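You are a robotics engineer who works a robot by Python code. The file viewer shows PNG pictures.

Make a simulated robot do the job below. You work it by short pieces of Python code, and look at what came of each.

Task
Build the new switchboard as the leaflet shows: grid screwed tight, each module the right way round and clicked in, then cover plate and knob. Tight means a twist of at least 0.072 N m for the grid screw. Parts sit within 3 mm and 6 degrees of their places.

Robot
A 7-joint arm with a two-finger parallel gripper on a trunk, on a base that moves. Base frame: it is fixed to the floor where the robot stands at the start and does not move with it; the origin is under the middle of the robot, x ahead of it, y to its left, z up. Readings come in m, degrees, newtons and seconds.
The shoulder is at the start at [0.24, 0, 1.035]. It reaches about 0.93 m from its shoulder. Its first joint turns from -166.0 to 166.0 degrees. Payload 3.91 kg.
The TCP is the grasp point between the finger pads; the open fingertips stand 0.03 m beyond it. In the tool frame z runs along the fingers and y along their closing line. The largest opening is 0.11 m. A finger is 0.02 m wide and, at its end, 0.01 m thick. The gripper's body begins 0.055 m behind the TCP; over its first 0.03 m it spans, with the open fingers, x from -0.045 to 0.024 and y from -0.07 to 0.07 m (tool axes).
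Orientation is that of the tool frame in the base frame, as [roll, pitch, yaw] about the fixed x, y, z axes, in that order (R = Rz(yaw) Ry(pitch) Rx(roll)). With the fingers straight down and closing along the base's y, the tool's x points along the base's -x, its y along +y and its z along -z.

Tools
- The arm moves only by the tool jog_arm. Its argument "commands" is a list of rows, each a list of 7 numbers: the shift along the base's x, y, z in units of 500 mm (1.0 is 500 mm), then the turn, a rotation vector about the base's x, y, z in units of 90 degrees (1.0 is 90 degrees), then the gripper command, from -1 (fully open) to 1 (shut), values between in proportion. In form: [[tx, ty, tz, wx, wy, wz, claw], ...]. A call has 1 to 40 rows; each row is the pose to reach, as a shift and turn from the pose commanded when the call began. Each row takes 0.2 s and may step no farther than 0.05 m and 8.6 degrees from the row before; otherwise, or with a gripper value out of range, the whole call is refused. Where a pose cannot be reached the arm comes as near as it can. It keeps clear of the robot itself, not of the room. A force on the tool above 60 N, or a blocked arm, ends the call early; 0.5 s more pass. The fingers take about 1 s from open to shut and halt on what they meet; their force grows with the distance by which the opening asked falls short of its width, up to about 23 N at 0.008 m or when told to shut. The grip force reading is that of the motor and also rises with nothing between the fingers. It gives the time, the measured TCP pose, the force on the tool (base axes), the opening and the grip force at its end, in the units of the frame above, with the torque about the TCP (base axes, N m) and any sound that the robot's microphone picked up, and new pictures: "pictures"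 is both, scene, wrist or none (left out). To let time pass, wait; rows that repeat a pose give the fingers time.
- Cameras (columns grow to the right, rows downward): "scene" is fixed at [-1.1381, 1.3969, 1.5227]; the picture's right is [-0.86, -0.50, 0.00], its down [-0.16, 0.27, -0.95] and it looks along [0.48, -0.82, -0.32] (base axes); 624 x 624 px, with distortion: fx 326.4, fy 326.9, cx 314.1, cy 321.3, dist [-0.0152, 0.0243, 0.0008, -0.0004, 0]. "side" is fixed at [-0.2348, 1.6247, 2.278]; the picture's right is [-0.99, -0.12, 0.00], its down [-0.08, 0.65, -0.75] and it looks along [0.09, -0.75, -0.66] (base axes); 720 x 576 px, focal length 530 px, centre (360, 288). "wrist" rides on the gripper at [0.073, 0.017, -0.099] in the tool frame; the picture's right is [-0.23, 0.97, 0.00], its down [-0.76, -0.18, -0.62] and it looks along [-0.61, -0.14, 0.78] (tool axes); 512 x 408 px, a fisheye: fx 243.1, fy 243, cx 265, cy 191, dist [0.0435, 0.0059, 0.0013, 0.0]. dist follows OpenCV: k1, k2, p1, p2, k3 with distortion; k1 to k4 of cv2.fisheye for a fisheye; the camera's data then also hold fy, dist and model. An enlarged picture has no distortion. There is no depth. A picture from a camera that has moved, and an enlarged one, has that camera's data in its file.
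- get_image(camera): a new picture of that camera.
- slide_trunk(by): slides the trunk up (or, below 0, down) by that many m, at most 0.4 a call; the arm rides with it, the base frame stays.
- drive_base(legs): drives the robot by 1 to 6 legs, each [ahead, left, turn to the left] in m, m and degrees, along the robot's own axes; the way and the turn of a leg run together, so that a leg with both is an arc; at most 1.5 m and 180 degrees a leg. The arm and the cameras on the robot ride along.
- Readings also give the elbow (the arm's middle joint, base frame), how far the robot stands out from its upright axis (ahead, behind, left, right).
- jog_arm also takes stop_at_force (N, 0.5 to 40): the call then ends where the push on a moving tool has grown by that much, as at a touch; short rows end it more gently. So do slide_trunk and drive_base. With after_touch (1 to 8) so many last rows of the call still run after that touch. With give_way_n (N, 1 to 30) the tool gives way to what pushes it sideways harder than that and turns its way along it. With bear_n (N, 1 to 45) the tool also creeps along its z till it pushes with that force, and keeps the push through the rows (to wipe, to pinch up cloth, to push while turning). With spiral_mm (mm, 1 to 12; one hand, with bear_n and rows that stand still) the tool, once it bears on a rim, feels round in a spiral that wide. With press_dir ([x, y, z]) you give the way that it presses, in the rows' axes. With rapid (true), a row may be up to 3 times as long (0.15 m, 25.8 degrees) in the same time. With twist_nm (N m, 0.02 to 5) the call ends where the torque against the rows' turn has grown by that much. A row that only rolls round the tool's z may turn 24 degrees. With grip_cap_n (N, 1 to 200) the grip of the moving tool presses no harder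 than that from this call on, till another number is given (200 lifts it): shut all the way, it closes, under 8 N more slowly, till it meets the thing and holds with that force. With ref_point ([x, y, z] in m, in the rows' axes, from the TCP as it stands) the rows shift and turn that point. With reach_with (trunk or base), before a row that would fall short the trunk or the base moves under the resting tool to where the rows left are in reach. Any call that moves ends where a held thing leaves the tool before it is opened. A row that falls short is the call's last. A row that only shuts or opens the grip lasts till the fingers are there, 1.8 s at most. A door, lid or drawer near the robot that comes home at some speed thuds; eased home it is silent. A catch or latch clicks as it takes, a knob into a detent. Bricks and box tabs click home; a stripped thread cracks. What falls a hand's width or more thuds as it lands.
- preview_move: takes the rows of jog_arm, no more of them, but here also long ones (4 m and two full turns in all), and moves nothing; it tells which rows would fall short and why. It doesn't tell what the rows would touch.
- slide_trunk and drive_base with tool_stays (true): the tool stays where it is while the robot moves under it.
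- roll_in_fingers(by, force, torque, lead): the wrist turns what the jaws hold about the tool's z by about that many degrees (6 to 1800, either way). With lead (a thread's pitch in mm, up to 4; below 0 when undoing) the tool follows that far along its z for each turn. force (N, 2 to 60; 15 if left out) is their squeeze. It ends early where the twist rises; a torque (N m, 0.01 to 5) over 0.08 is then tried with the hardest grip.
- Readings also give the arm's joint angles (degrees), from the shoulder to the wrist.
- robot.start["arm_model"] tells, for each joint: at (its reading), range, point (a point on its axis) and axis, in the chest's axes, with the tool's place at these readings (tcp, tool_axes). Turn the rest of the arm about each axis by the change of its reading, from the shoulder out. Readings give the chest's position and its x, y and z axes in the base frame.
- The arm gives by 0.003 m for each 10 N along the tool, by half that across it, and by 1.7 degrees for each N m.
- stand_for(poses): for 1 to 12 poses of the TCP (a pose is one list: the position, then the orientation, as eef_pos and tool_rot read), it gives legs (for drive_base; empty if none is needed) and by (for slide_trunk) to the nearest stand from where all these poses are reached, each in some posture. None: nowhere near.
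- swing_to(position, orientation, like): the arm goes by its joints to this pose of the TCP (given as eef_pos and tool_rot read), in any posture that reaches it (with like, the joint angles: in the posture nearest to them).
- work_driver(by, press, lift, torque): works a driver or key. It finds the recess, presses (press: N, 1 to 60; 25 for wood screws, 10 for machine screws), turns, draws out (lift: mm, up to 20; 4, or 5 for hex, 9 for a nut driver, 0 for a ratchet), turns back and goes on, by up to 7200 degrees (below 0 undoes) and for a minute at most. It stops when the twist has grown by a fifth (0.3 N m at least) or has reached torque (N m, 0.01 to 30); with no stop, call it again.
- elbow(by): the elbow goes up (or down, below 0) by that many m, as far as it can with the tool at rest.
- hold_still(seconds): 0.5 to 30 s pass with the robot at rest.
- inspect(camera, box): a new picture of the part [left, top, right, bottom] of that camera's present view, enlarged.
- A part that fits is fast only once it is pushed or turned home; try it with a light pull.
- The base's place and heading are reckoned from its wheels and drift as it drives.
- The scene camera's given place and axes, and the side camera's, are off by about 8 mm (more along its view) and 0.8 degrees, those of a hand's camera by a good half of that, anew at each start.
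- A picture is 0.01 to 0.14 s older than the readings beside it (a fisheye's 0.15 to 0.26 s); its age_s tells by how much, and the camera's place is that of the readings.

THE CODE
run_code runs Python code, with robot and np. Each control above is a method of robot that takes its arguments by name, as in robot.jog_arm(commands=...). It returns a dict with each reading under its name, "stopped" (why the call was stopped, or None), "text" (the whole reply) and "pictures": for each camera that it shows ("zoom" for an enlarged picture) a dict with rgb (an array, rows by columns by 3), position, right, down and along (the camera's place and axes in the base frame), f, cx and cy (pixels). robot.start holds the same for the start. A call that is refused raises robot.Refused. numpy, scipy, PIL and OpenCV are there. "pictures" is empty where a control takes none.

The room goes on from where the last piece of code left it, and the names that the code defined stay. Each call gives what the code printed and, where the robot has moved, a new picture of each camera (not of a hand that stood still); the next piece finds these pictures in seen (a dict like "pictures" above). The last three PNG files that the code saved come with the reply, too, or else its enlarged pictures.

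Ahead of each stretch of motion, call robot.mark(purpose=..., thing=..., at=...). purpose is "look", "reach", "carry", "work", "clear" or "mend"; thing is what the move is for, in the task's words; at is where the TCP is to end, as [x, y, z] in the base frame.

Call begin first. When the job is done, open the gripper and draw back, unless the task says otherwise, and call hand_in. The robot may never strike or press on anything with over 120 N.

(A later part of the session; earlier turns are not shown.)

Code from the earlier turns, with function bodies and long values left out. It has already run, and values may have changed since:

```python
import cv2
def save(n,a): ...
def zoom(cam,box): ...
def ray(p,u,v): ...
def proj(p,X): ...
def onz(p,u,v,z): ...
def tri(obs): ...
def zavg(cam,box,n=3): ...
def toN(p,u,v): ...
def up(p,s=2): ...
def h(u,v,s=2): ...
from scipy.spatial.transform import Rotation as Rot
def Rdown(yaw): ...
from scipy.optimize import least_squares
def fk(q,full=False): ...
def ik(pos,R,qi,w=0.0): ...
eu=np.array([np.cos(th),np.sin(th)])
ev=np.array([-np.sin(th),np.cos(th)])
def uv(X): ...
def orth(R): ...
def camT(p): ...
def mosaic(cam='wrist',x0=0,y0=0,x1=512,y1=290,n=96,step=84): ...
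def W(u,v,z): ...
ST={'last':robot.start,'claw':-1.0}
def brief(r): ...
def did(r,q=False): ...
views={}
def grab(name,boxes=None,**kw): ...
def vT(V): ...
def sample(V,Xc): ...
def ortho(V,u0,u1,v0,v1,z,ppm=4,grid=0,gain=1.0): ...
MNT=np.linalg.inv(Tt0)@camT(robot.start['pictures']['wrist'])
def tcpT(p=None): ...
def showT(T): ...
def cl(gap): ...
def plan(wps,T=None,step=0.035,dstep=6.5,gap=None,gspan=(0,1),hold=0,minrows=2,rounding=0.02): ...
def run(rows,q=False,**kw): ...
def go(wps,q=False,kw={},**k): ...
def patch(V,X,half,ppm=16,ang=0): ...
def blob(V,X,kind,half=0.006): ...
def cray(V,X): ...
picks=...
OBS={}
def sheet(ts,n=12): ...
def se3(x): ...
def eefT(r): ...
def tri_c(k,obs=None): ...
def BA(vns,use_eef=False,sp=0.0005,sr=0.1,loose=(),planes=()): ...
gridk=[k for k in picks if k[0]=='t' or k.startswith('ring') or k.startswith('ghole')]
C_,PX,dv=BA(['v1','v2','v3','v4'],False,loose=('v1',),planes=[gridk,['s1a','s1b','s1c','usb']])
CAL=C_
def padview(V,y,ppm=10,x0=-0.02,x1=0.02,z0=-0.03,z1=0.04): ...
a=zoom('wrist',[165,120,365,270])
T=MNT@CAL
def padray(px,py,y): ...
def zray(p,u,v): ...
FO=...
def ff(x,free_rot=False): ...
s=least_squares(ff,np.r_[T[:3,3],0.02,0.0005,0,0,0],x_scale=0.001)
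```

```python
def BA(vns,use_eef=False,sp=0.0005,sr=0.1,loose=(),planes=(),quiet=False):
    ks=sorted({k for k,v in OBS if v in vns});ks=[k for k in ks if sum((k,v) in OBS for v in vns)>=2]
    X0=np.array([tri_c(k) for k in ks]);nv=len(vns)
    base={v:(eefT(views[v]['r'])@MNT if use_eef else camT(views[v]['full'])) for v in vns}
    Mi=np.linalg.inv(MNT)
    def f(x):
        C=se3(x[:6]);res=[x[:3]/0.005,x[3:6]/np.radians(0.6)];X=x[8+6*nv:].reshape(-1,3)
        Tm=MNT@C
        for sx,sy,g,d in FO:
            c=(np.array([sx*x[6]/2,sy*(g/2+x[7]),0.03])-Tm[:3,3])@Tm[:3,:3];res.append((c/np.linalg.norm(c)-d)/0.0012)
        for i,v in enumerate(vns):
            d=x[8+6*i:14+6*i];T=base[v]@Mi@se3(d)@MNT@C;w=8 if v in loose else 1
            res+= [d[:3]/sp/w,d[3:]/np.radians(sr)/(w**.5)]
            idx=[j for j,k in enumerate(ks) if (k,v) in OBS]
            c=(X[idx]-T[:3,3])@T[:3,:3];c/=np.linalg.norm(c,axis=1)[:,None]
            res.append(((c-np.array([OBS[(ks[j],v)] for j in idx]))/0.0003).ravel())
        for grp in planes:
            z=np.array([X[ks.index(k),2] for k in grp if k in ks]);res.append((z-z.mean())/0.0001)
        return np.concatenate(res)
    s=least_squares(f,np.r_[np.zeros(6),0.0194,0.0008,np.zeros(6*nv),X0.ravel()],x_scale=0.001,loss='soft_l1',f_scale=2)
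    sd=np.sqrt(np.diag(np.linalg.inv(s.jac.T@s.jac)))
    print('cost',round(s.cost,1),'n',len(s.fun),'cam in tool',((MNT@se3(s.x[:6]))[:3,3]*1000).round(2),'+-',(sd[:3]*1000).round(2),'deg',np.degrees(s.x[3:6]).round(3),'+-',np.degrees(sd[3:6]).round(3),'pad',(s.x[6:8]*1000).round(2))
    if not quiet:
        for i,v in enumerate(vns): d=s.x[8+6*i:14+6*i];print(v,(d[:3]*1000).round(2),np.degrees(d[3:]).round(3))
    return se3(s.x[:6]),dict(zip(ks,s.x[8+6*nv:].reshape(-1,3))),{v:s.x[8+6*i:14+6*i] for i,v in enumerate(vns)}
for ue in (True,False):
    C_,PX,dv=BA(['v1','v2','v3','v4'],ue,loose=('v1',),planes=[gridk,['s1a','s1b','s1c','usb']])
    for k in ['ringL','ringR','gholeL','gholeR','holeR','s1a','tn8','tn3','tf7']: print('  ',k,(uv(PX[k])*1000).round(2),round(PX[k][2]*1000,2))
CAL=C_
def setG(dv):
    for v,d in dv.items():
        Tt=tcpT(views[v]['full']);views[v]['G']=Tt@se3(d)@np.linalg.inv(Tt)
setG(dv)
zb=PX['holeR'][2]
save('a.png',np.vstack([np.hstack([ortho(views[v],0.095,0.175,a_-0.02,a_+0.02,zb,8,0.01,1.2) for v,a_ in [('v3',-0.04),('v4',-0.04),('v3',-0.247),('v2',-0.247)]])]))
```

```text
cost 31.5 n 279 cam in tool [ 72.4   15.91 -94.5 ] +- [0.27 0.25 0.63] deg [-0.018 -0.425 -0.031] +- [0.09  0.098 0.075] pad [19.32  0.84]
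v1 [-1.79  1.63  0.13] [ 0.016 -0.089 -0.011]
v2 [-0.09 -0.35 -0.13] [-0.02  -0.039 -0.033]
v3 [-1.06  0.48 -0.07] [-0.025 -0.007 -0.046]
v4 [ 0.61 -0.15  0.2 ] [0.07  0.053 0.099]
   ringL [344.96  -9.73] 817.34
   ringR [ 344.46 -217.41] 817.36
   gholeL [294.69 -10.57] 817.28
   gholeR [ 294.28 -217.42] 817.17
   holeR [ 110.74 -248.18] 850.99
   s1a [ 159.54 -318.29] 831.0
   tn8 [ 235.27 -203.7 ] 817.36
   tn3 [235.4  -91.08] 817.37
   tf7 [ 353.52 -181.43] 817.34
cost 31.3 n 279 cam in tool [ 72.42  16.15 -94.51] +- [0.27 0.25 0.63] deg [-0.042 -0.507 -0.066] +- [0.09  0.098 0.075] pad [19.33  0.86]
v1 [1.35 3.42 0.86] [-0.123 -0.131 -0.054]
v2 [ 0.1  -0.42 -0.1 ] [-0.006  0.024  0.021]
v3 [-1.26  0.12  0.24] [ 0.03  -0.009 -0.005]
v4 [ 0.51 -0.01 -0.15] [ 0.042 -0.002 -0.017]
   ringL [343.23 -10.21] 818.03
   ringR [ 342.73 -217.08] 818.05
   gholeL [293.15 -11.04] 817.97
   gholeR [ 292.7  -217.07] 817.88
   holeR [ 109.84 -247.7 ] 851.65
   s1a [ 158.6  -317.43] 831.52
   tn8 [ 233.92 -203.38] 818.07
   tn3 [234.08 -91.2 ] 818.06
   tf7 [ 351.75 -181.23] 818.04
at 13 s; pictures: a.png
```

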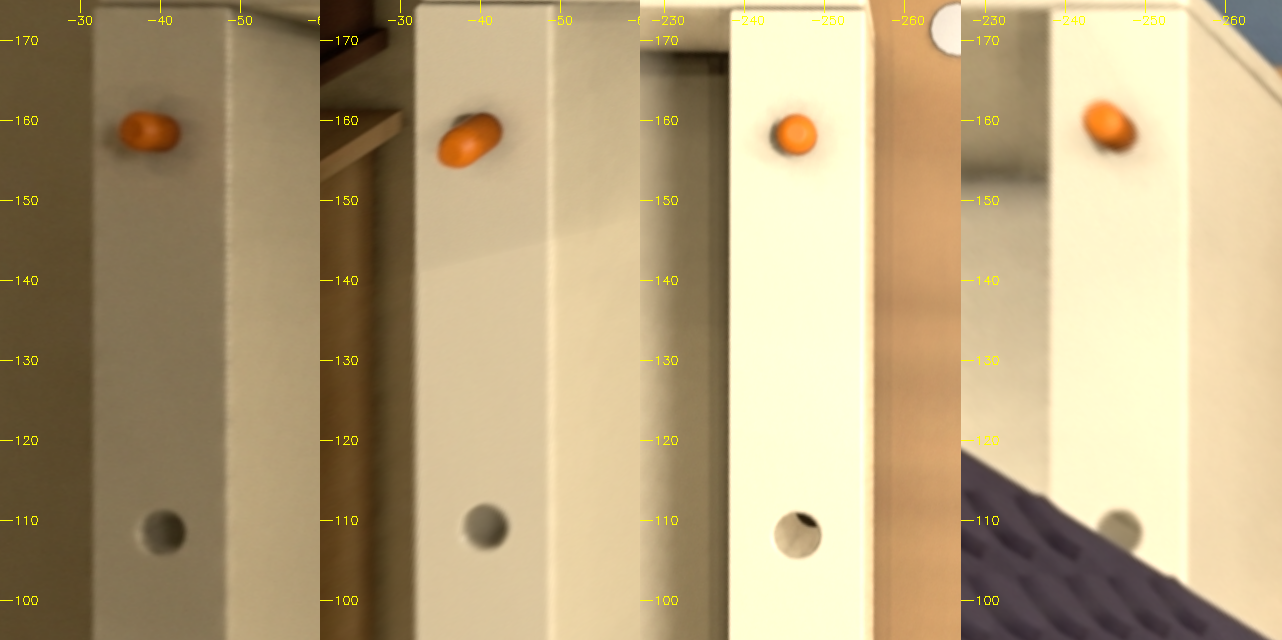

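```python
OBS.pop(('holeR','v3'),None)
YAW=-82.62
robot.mark(purpose='reach',thing='grid',at=W(0.293,-0.114,0.839).tolist())
r=go([(W(0.293,-0.1145,0.87),Rdown(YAW)),(W(0.293,-0.1145,0.839),None)],step=0.018)
V=grab('v5',boxes=[[110,0,230,120],[200,0,320,120],[290,0,410,120],[200,100,320,220],[110,100,230,220],[290,100,410,220]])
save('a.png',ortho(V,0.21,0.375,-0.21,-0.02,0.818,5,0.01,1.2))
```

```text
time_s:14.3 | eef_pos:[0.7216, 0.5579, 0.8395] | tool_rot:[180.0, -0.1, -82.2] | force:[0.4, -0.7, 0.3] | moment:[0.01, -0.01, 0.02] | finger_gap:0.0445 | gripper_force:0.2 | joint angles:[-75.3, 82.3, 94.6, 84.7, 97.1, 84.7, 72.4]
    None ["joints allow a turn about the tool's z of: [100.0, -250.0]"]
   cam-TCP uv [ 0.2942 -0.115 ] z 0.8391 xyz [0.721  0.5594 0.8391] rpy [-179.99   -0.22  -82.37]  miss mm [ 1.24 -0.39  0.11]
at 14 s; pictures: scene, wrist, side, a.png
```

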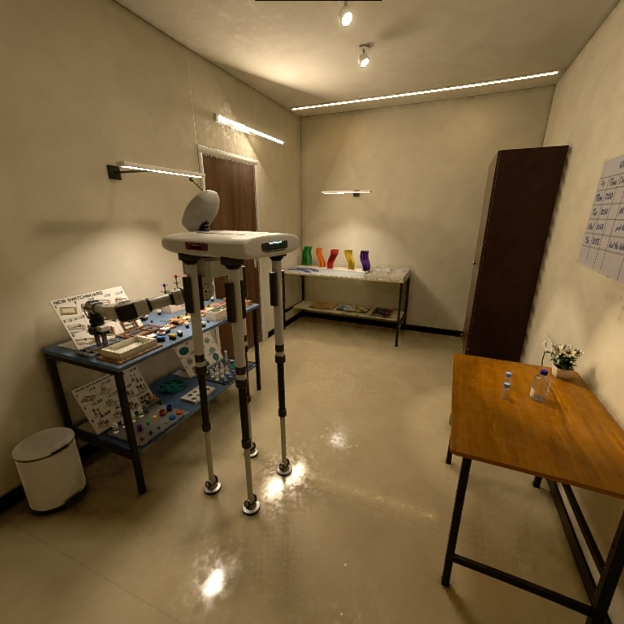

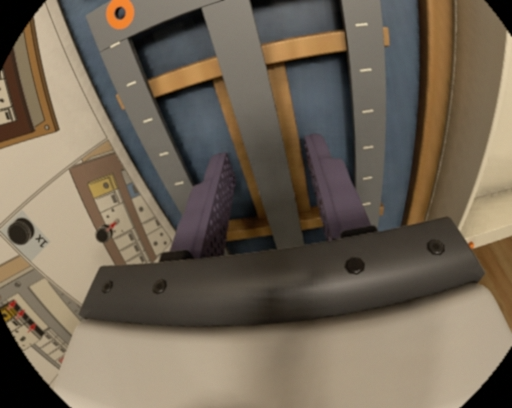

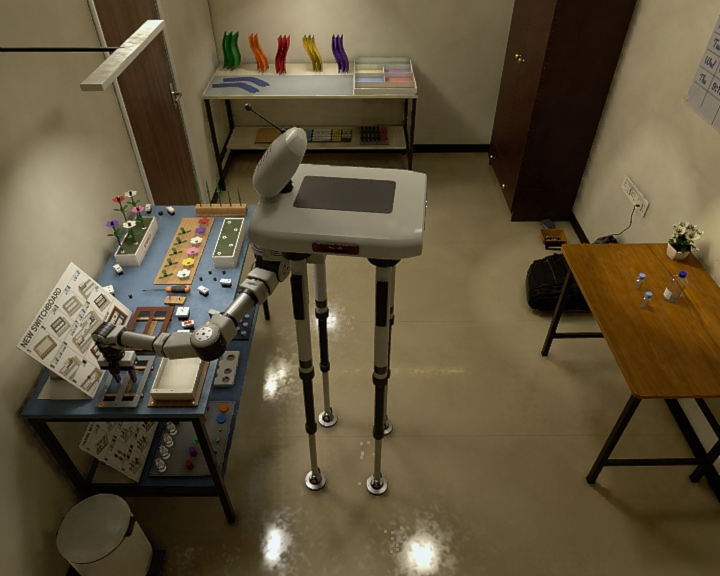

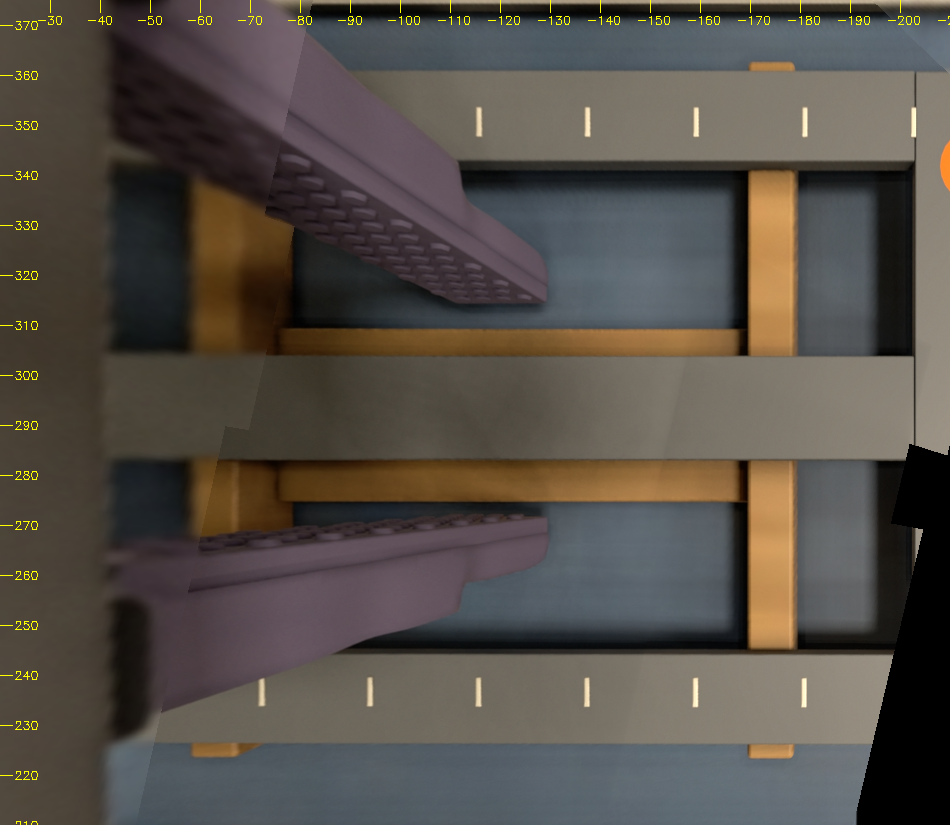

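```python
GM={f'tn{i}':np.array([-0.059,0.09-0.0225*i,0]) for i in range(9)};GM.update({f'tf{i}':np.array([0.059,0.09-0.0225*i,0]) for i in range(9)})
def ticks(V,c,z,ks,scale=1):
    out={}
    for k in ks:
        X,vis,dia=blob(V,W(c[0]+GM[k][0]*scale,c[1]+GM[k][1]*scale,z),'light',0.006)
        if X is not None: out[k]=X
    return out
ks=['tn4','tn5','tn6','tn7','tf4','tf5','tf6','tf7']
def rep(V):
    t_=ticks(V,(0.2937,-0.1155),0.818,ks,0.97);print({k:(uv(x)*1000).round(2).tolist() for k,x in t_.items()});print(showT(tcpT(V['full'])),V['full']['age_s'],[p['position'] for p in V['tiles']][::5])
rep(views['v5'])
bx=[[110,0,230,120],[200,0,320,120],[290,0,410,120],[200,100,320,220],[110,100,230,220],[290,100,410,220]]
rep(grab('t',boxes=bx))
did(robot.hold_still(seconds=0.5))
rep(grab('t',boxes=bx))
```

```text
{'tn4': [236.55, -115.63], 'tn5': [236.56, -137.3], 'tn6': [236.51, -159.03], 'tn7': [236.46, -180.73], 'tf4': [350.68, -115.74], 'tf5': [350.6, -137.45], 'tf6': [350.58, -159.16], 'tf7': [350.61, -180.9]}
uv [ 0.2942 -0.115 ] z 0.8391 xyz [0.721  0.5594 0.8391] rpy [-179.99   -0.22  -82.37] 0.199 [array([0.7144, 0.4849, 0.9387]), array([0.7144, 0.4849, 0.9387])]
{'tn4': [236.55, -115.63], 'tn5': [236.56, -137.3], 'tn6': [236.51, -159.03], 'tn7': [236.46, -180.72], 'tf4': [350.68, -115.74], 'tf5': [350.6, -137.45], 'tf6': [350.58, -159.16], 'tf7': [350.6, -180.9]}
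uv [ 0.2942 -0.115 ] z 0.8391 xyz [0.721  0.5594 0.8391] rpy [-179.99   -0.22  -82.37] 0.199 [array([0.7144, 0.4849, 0.9387]), array([0.7144, 0.4849, 0.9387])]
time_s:14.8 | eef_pos:[0.7215, 0.5578, 0.8394] | tool_rot:[180.0, -0.1, -82.2] | force:[-0.8, -0.6, 0.0] | moment:[-0.04, -0.03, 0.0] | finger_gap:0.0445 | gripper_force:0.1 | joint angles:[-75.3, 82.3, 94.6, 84.8, 97.2, 84.7, 72.4]
    None ['mean force: [-0.01, -0.47, -0.1]']
{'tn4': [235.42, -113.84], 'tn5': [235.38, -136.12], 'tn6': [235.33, -158.45], 'tn7': [235.35, -180.77], 'tf4': [352.65, -113.95], 'tf5': [352.56, -136.25], 'tf6': [352.54, -158.55], 'tf7': [352.59, -180.9]}
uv [ 0.2941 -0.1151] z 0.8391 xyz [0.7209 0.5594 0.8391] rpy [-179.96   -0.19  -82.35] 0.207 [array([0.7143, 0.4848, 0.9386]), array([0.7143, 0.4848, 0.9386])]
at 15 s; pictures: scene, wrist, side, 196_zoom.png, 197_zoom.png, 198_zoom.png
```

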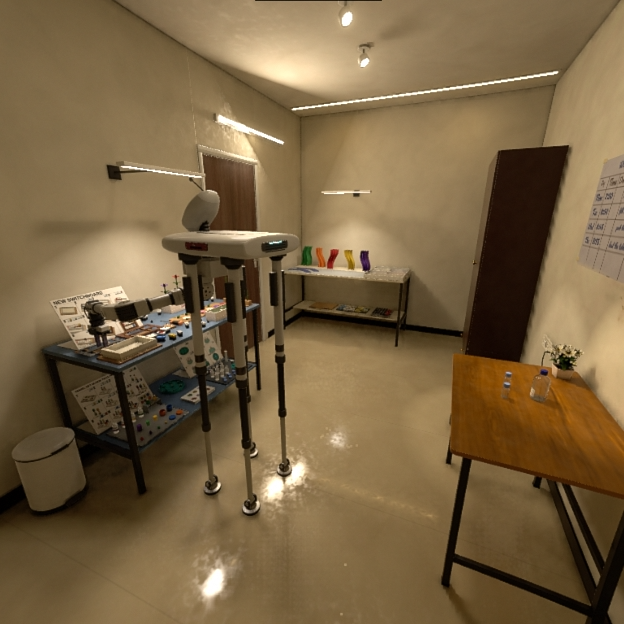

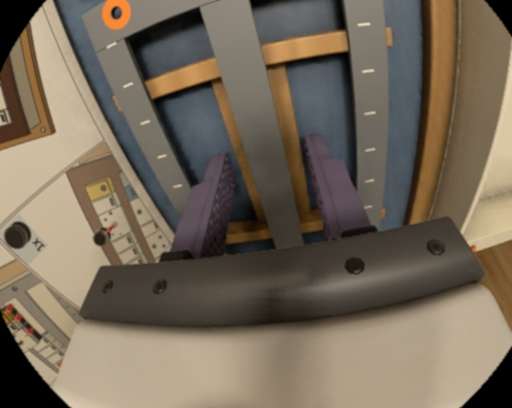

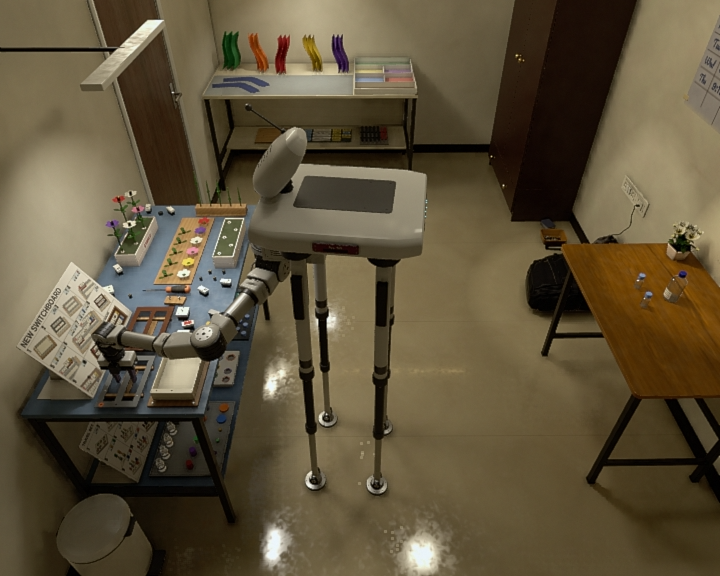

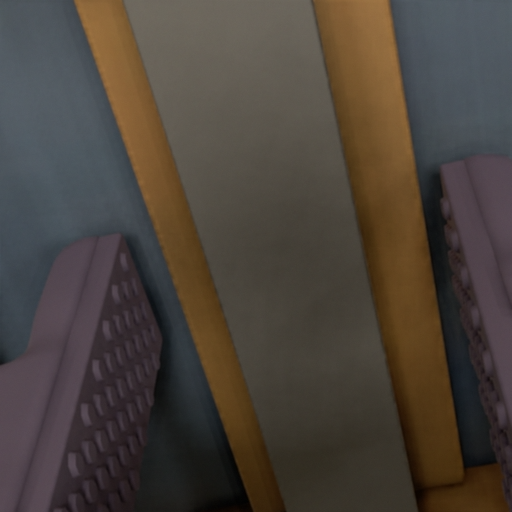

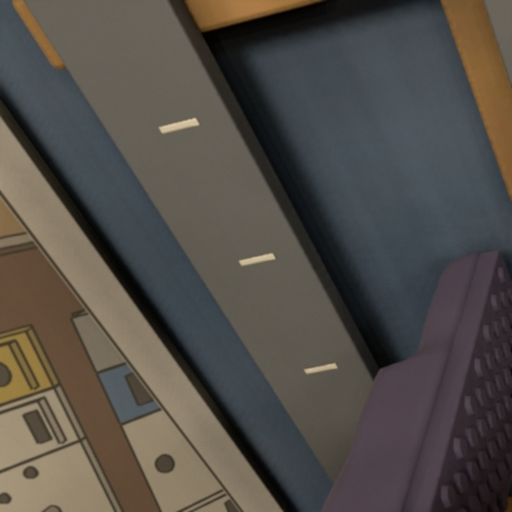

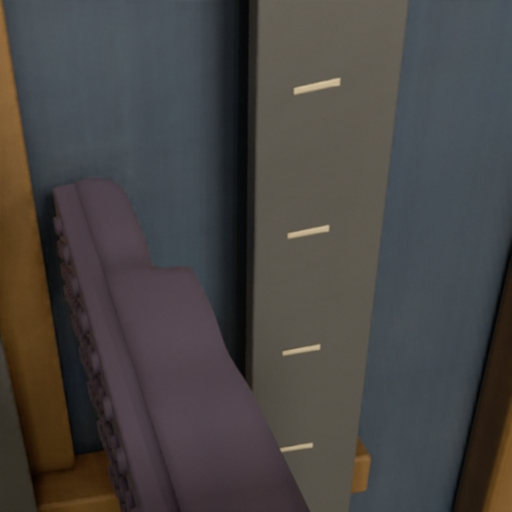

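```python
views['v5']=views.pop('t')
def grip(gap,n=1,q=False,**kw):
    return run([[0,0,0,0,0,0,cl(gap)]]*n,q=q,**kw)
def blank(): save('z.png',np.zeros((8,8,3)))
grip(0.008)
robot.mark(purpose='carry',thing='grid',at=W(0.1086,-0.1448,0.875).tolist())
r=go([(W(0.294,-0.115,0.905),None),(W(0.1086,-0.1448,0.91),Rdown(-82.5)),(W(0.1086,-0.1448,0.892),None)],step=0.028,hold=2,rounding=0.025)
V=grab('v6',y1=270)
save('a.png',ortho(V,0.02,0.20,-0.27,-0.04,0.850,5,0.01,1.0))
```

```text
time_s:15.5 | eef_pos:[0.7215, 0.5578, 0.8394] | tool_rot:[180.0, -0.1, -82.2] | force:[0.1, -0.1, -0.3] | moment:[0.01, -0.03, -0.02] | finger_gap:0.0208 | gripper_force:23.2 | joint angles:[-75.3, 82.2, 94.6, 84.8, 97.2, 84.7, 72.4]
    None ['mean force: [0.15, 0.11, 0.07]', "joints allow a turn about the tool's z of: [100.0, -250.0]"]
time_s:18.4 | eef_pos:[0.5409, 0.5049, 0.8934] | tool_rot:[180.0, -0.1, -82.2] | force:[-0.2, 0.9, -0.8] | moment:[-0.01, 0.03, -0.02] | finger_gap:0.0207 | gripper_force:23.6 | joint angles:[-102.7, 85.5, 94.2, 124.6, 95.9, 89.0, 60.3]
    None ['mean force: [-0.19, 0.15, -1.38]', "joints allow a turn about the tool's z of: [110.0, -230.0]"]
   cam-TCP uv [ 0.1081 -0.1449] z 0.8922 xyz [0.5404 0.5056 0.8922] rpy [-1.7999e+02 -1.4000e-01 -8.2390e+01]  miss mm [-0.47 -0.14  0.21]
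at 18 s; pictures: scene, wrist, side, a.png
```

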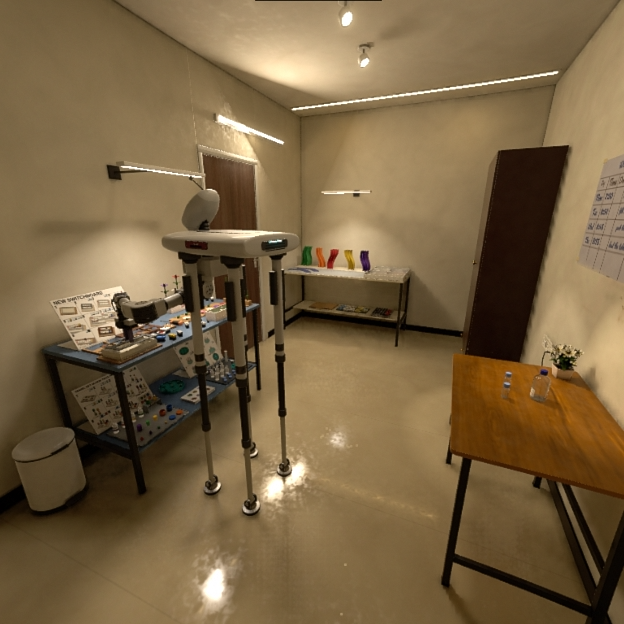

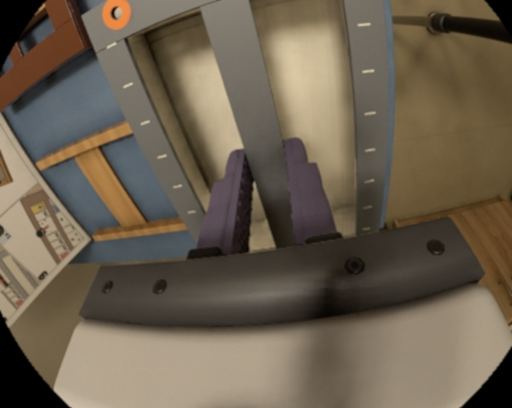

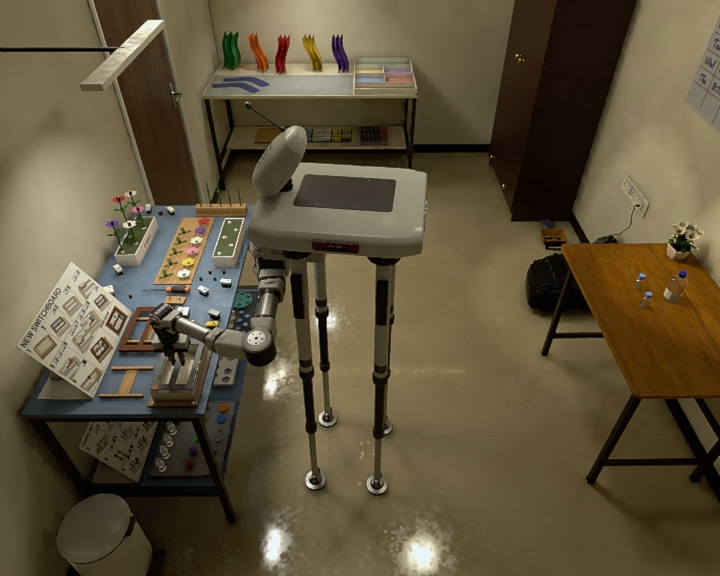

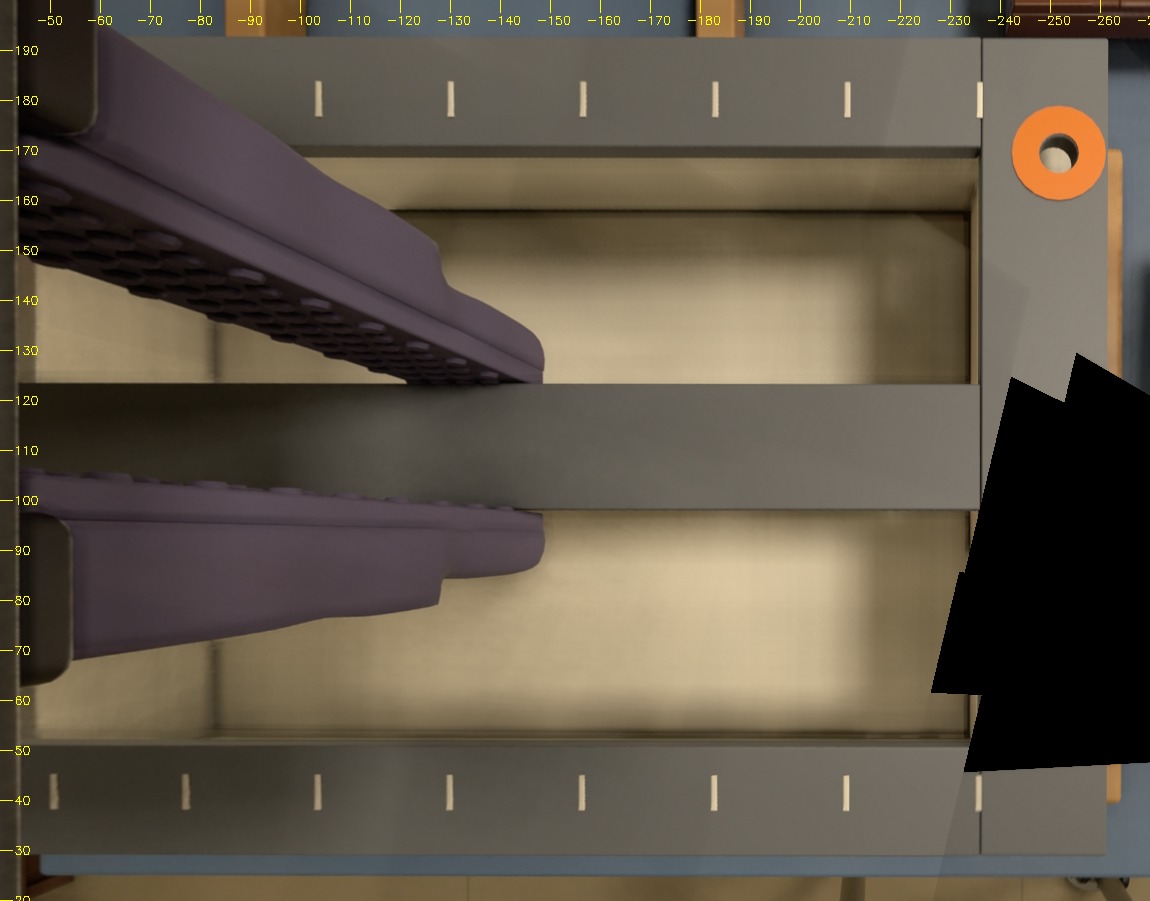

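```python
def dW(du,dv,dz): return np.r_[du*eu+dv*ev,dz]
def rel(steps,q=False,**kw):
    """steps: cumulative (du,dv,dz[,dyaw[,gap]]) in m"""
    rows=[]
    for s in steps:
        rows.append([*(dW(*s[:3])/0.5),0,0,(s[3] if len(s)>3 else 0)/90,cl(s[4]) if len(s)>4 else ST['claw']])
    r=run([[float(x) for x in w] for w in rows],q=q,**kw)
    if not q: print('   cam-TCP',showT(tcpT()))
    return r
r=rel([(0.0006,-0.0002,-0.004),(0.0006,-0.0002,-0.008),(0.0006,-0.0002,-0.011),(0.0006,-0.0002,-0.013),(0.0006,-0.0002,-0.015),(0.0006,-0.0002,-0.0165),(0.0006,-0.0002,-0.018),(0.0006,-0.0002,-0.019),(0.0006,-0.0002,-0.019),(0.0006,-0.0002,-0.019)],stop_at_force=5)
a=zoom('wrist',[75,0,160,85]);b=zoom('side',[140,330,220,410])
save('a.png',np.hstack([np.pad(a['rgb'],((0,b['rgb'].shape[0]-512),(0,0),(0,0))),b['rgb']]))
```

```text
time_s:20.5 | eef_pos:[0.5422, 0.5045, 0.8779] | tool_rot:[180.0, -0.1, -82.2] | force:[-0.3, 0.1, 0.4] | moment:[0.03, -0.05, 0.01] | finger_gap:0.0207 | gripper_force:23.2 | joint angles:[-102.4, 84.7, 96.2, 124.0, 97.8, 87.8, 60.4]
    stopped in row 8: the force on the tool changed by as much as was asked; the commanded pose now lies on the row's line, as far along as the tool got ["joints allow a turn about the tool's z of: [110.0, -240.0]", "stopped in row 8: the force on the tool changed by as much as was asked; the commanded pose now lies on the row's line, as far along as the tool got"]
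   cam-TCP uv [ 0.1088 -0.1451] z 0.8764 xyz [0.5411 0.5055 0.8764] rpy [-179.98   -0.21  -82.43]
at 21 s; pictures: scene, wrist, side, a.png
```

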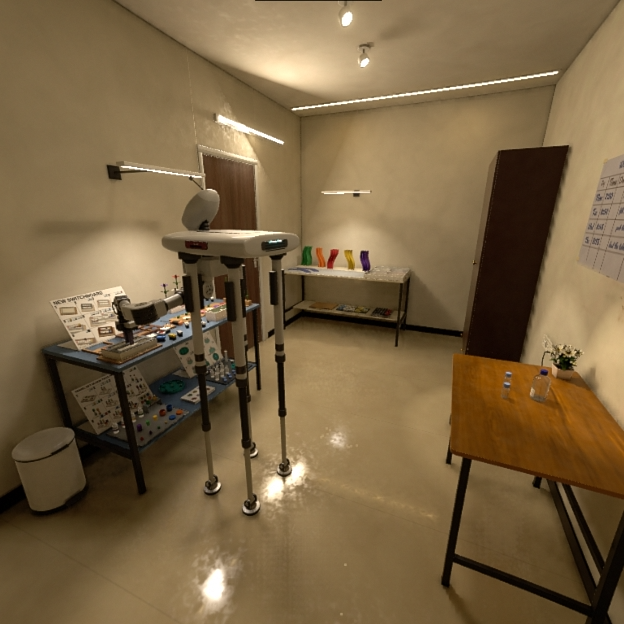

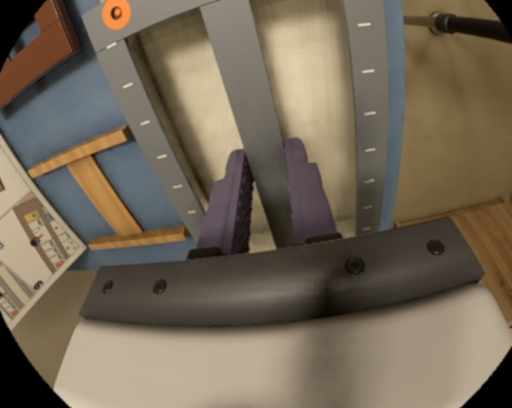

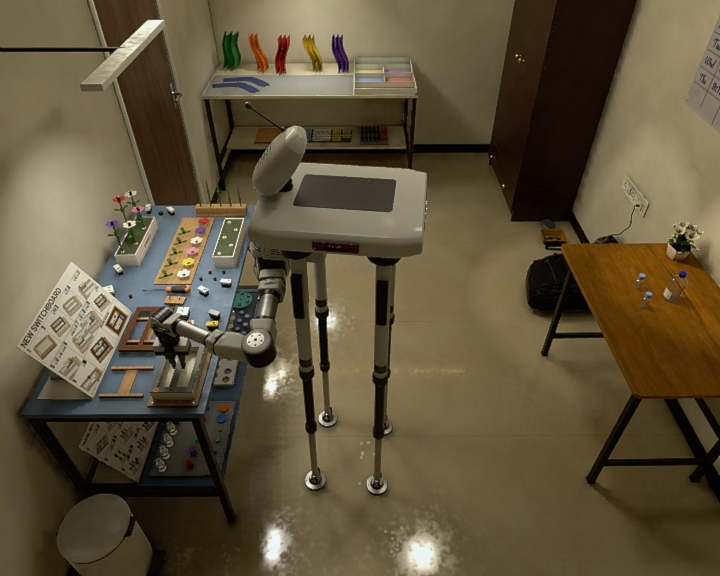

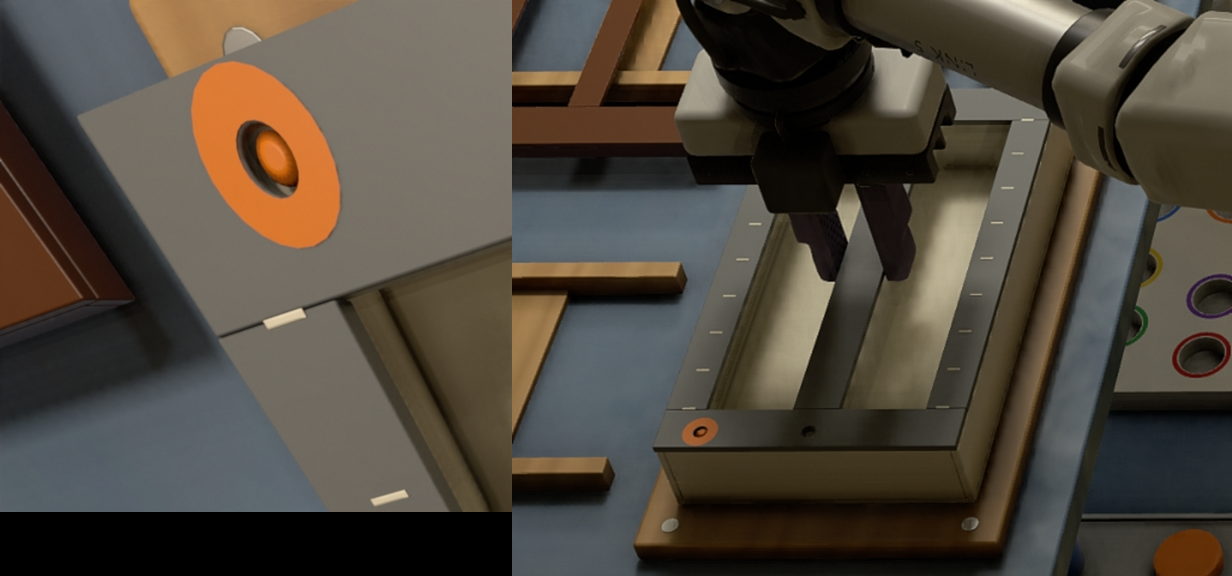

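```python
robot.mark(purpose='clear',thing='grid',at=W(0.109,-0.165,0.935).tolist())
grip(0.036,q=True)
r=go([(W(0.109,-0.145,0.905),None),(W(0.115,-0.185,0.94),None)],step=0.025,hold=2,rounding=0.015)
V=grab('v7',y1=270)
save('a.png',ortho(V,0.02,0.20,-0.28,-0.02,0.8545,4.5,0.01,1.0))
robot.mark(purpose='reach',thing='grid screw',at=W(0.21,-0.52,0.86).tolist())
r=go([(W(0.21,-0.52,0.90),Rdown(YAW))],gap=0.028,step=0.04,hold=2)
V=grab('v8',y1=270)
save('b.png',ortho(V,0.08,0.30,-0.62,-0.36,0.831,4.5,0.01,1.0))
```

```text
time_s:23.1 | eef_pos:[0.5532, 0.465, 0.9418] | tool_rot:[180.0, 0.0, -82.2] | force:[0.6, -0.3, 0.3] | moment:[0.0, 0.02, -0.01] | finger_gap:0.0359 | gripper_force:0.0 | joint angles:[-98.0, 89.2, 88.3, 127.5, 89.5, 91.7, 53.0]
    None ['mean force: [-0.04, -0.31, 0.1]', "joints allow a turn about the tool's z of: [110.0, -220.0]"]
   cam-TCP uv [ 0.1148 -0.1854] z 0.9400 xyz [0.5523 0.4663 0.94  ] rpy [ 1.7999e+02 -1.3000e-01 -8.2380e+01]  miss mm [-0.12 -0.41  0.02]
time_s:26.2 | eef_pos:[0.6909, 0.1452, 0.9028] | tool_rot:[-179.8, -0.1, -82.7] | force:[-0.1, 1.0, 0.1] | moment:[0.01, 0.04, -0.02] | finger_gap:0.0278 | gripper_force:0.0 | joint angles:[-42.6, 85.1, 92.2, 111.0, 95.5, 89.6, 14.3]
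    None ['mean force: [0.28, 0.13, -0.37]', "joints allow a turn about the tool's z of: [150.0, -190.0]"]
   cam-TCP uv [ 0.2097 -0.5208] z 0.8998 xyz [0.6902 0.1462 0.8998] rpy [-1.799e+02 -7.000e-02 -8.274e+01]  miss mm [-0.19 -0.78 -0.17]
at 26 s; pictures: scene, wrist, side, a.png, b.png
```

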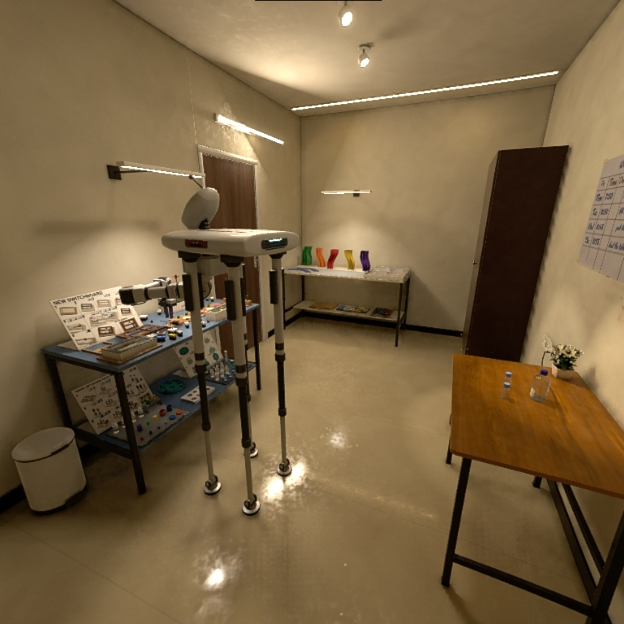

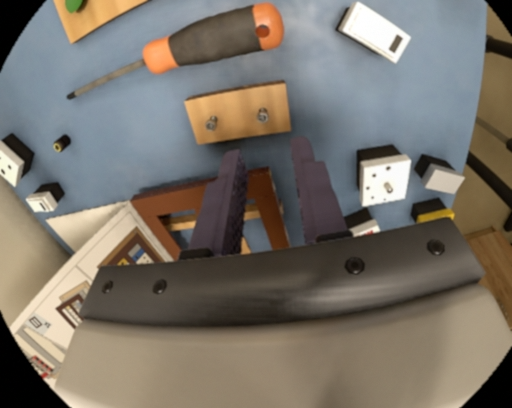

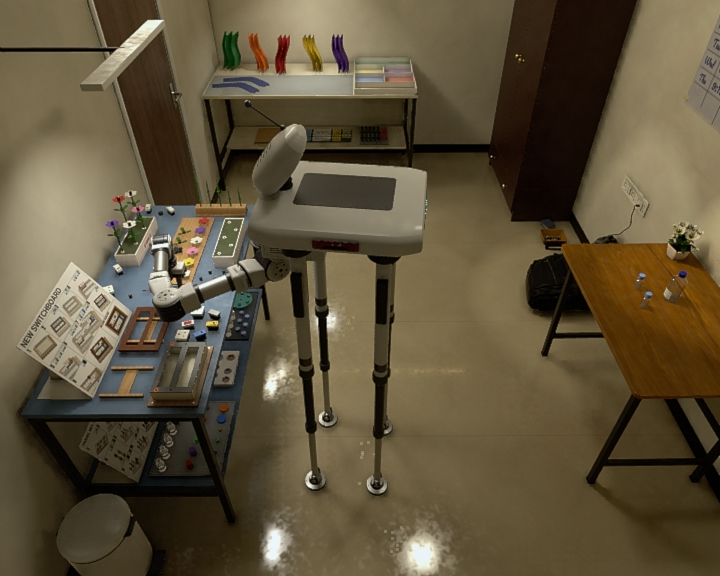

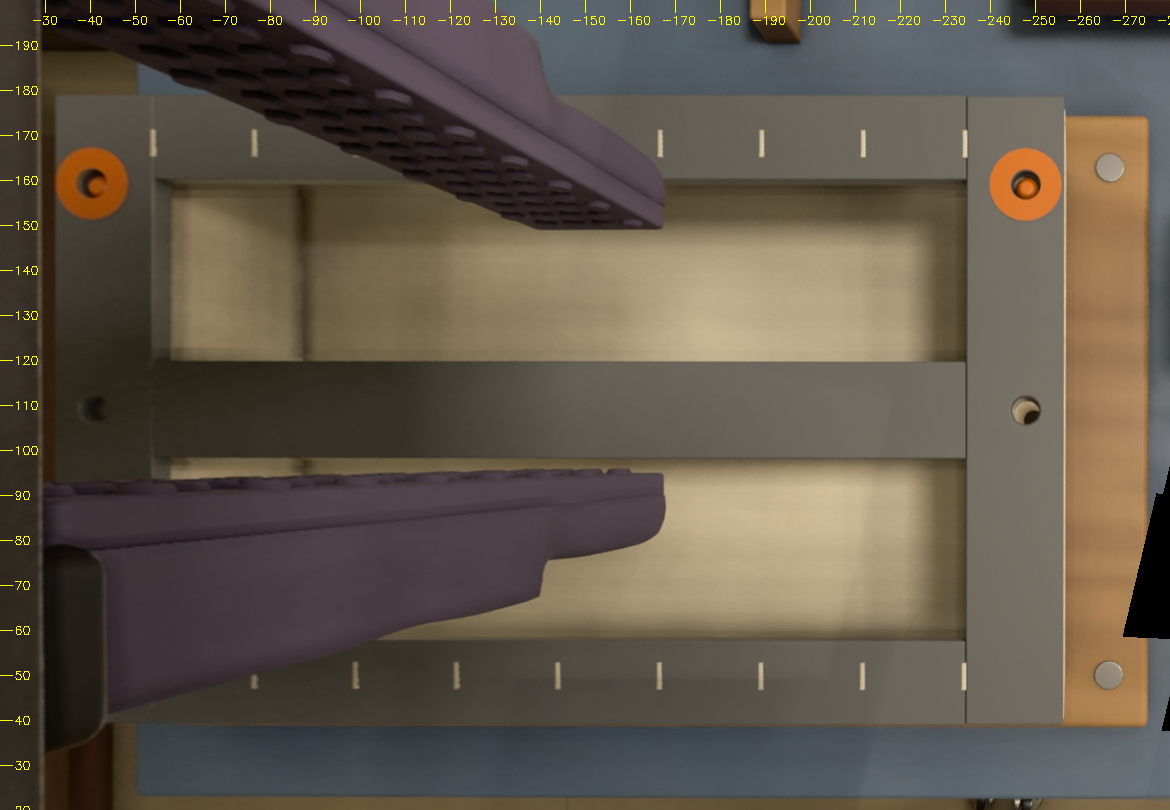

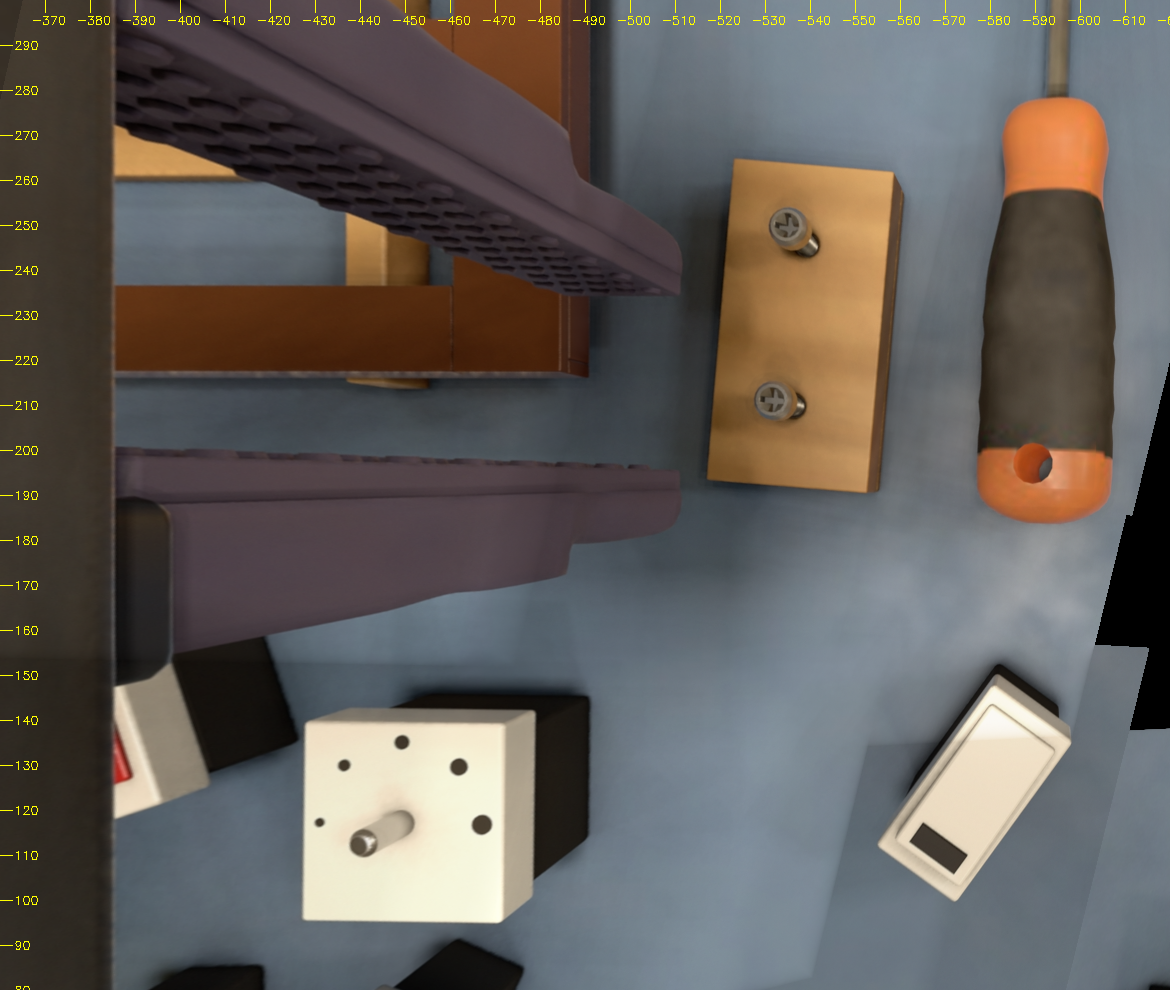

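```python
GM.update({'ringL':np.array([.05,.10375,0]),'ringR':np.array([.05,-.10375,0]),'gholeL':np.array([0,.10375,0]),'gholeR':np.array([0,-.10375,0])})
def gridfit(V,c,z,yaw=0,ks=None,free_tilt=False,verbose=True,model=None):
    """grid centre (u,v), top z and yaw (table axes) from one view"""
    model=model or GM
    def pos(x,k):
        R=Rot.from_euler('xyz',[x[4] if free_tilt else 0,x[5] if free_tilt else 0,x[3]],degrees=True);p=R.apply(model[k]);return W(x[0]+p[0],x[1]+p[1],x[2]+p[2])
    x=np.array([c[0],c[1],z,yaw,0,0.])
    for it in range(2):
        ob={}
        for k in (ks or [k for k in model if not k.startswith('gh')]):
            kind,half=('orange',.011) if k.startswith('ring') else ('light',.006)
            Xp=pos(x,k);X,vis,dia=blob(V,Xp,kind,half)
            if X is None: continue
            if kind=='light' and not(2.0<dia<3.6): continue
            if kind=='orange' and not(14.5<dia<17.5): continue
            if it and np.linalg.norm(X-Xp)>0.0005: continue
            ob[k]=cray(V,X)
        if len(ob)<3: print('gridfit: too few',list(ob));return None
        s=least_squares(lambda x:np.r_[np.concatenate([(cray(V,pos(x,k))-d)/0.0003 for k,d in ob.items()]),x[4:]/5],x,x_scale=[.001,.001,.001,.1,.1,.1],loss='cauchy');x=s.x
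    if verbose: print('grid',(x[:3]*1000).round(2),'yaw',x[3].round(3),'tilt',x[4:].round(3) if free_tilt else '','n',len(ob),'rms',np.sqrt(np.mean(s.fun**2)).round(2))
    return x
for ft in (False,True):
    g5=gridfit(views['v5'],(.294,-.1139),.817,free_tilt=ft);g6=gridfit(views['v6'],(.108,-.143),.8704,free_tilt=ft);g7=gridfit(views['v7'],(.109,-.144),.8545,free_tilt=ft)
A2=zavg('side',[120,325,240,421]);B2=zavg('side',[140,255,260,351]);E2=zavg('scene',[130,270,234,374])
a=zoom('wrist',[195,85,280,170])
def crop(p,x0,y0,x1,y1,s): return cv2.resize(p['rgb'][y0:y1,x0:x1].astype(np.float32),None,fx=s,fy=s,interpolation=cv2.INTER_CUBIC).clip(0,255)
save('a.png',np.hstack([crop(B2,140,225,290,310,6)[:510],a['rgb'][:510]]))
save('b.png',up(A2,1.5));save('c.png',up(E2,1.5))
```

```text
grid [ 294.12 -113.32  817.2 ] yaw -0.038 tilt  n 12 rms 1.87
grid [ 108.04 -142.99  870.44] yaw -0.077 tilt  n 15 rms 1.27
grid [ 109.02 -144.28  854.95] yaw -0.088 tilt  n 15 rms 0.95
grid [ 294.1  -113.31  817.11] yaw -0.046 tilt [-0.141 -0.006] n 12 rms 1.86
grid [ 108.02 -142.99  870.44] yaw -0.082 tilt [-0.016 -0.021] n 15 rms 1.28
grid [ 109.02 -144.28  854.94] yaw -0.092 tilt [-0.047 -0.011] n 15 rms 0.95
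at 26 s; pictures: a.png, b.png, c.png
```

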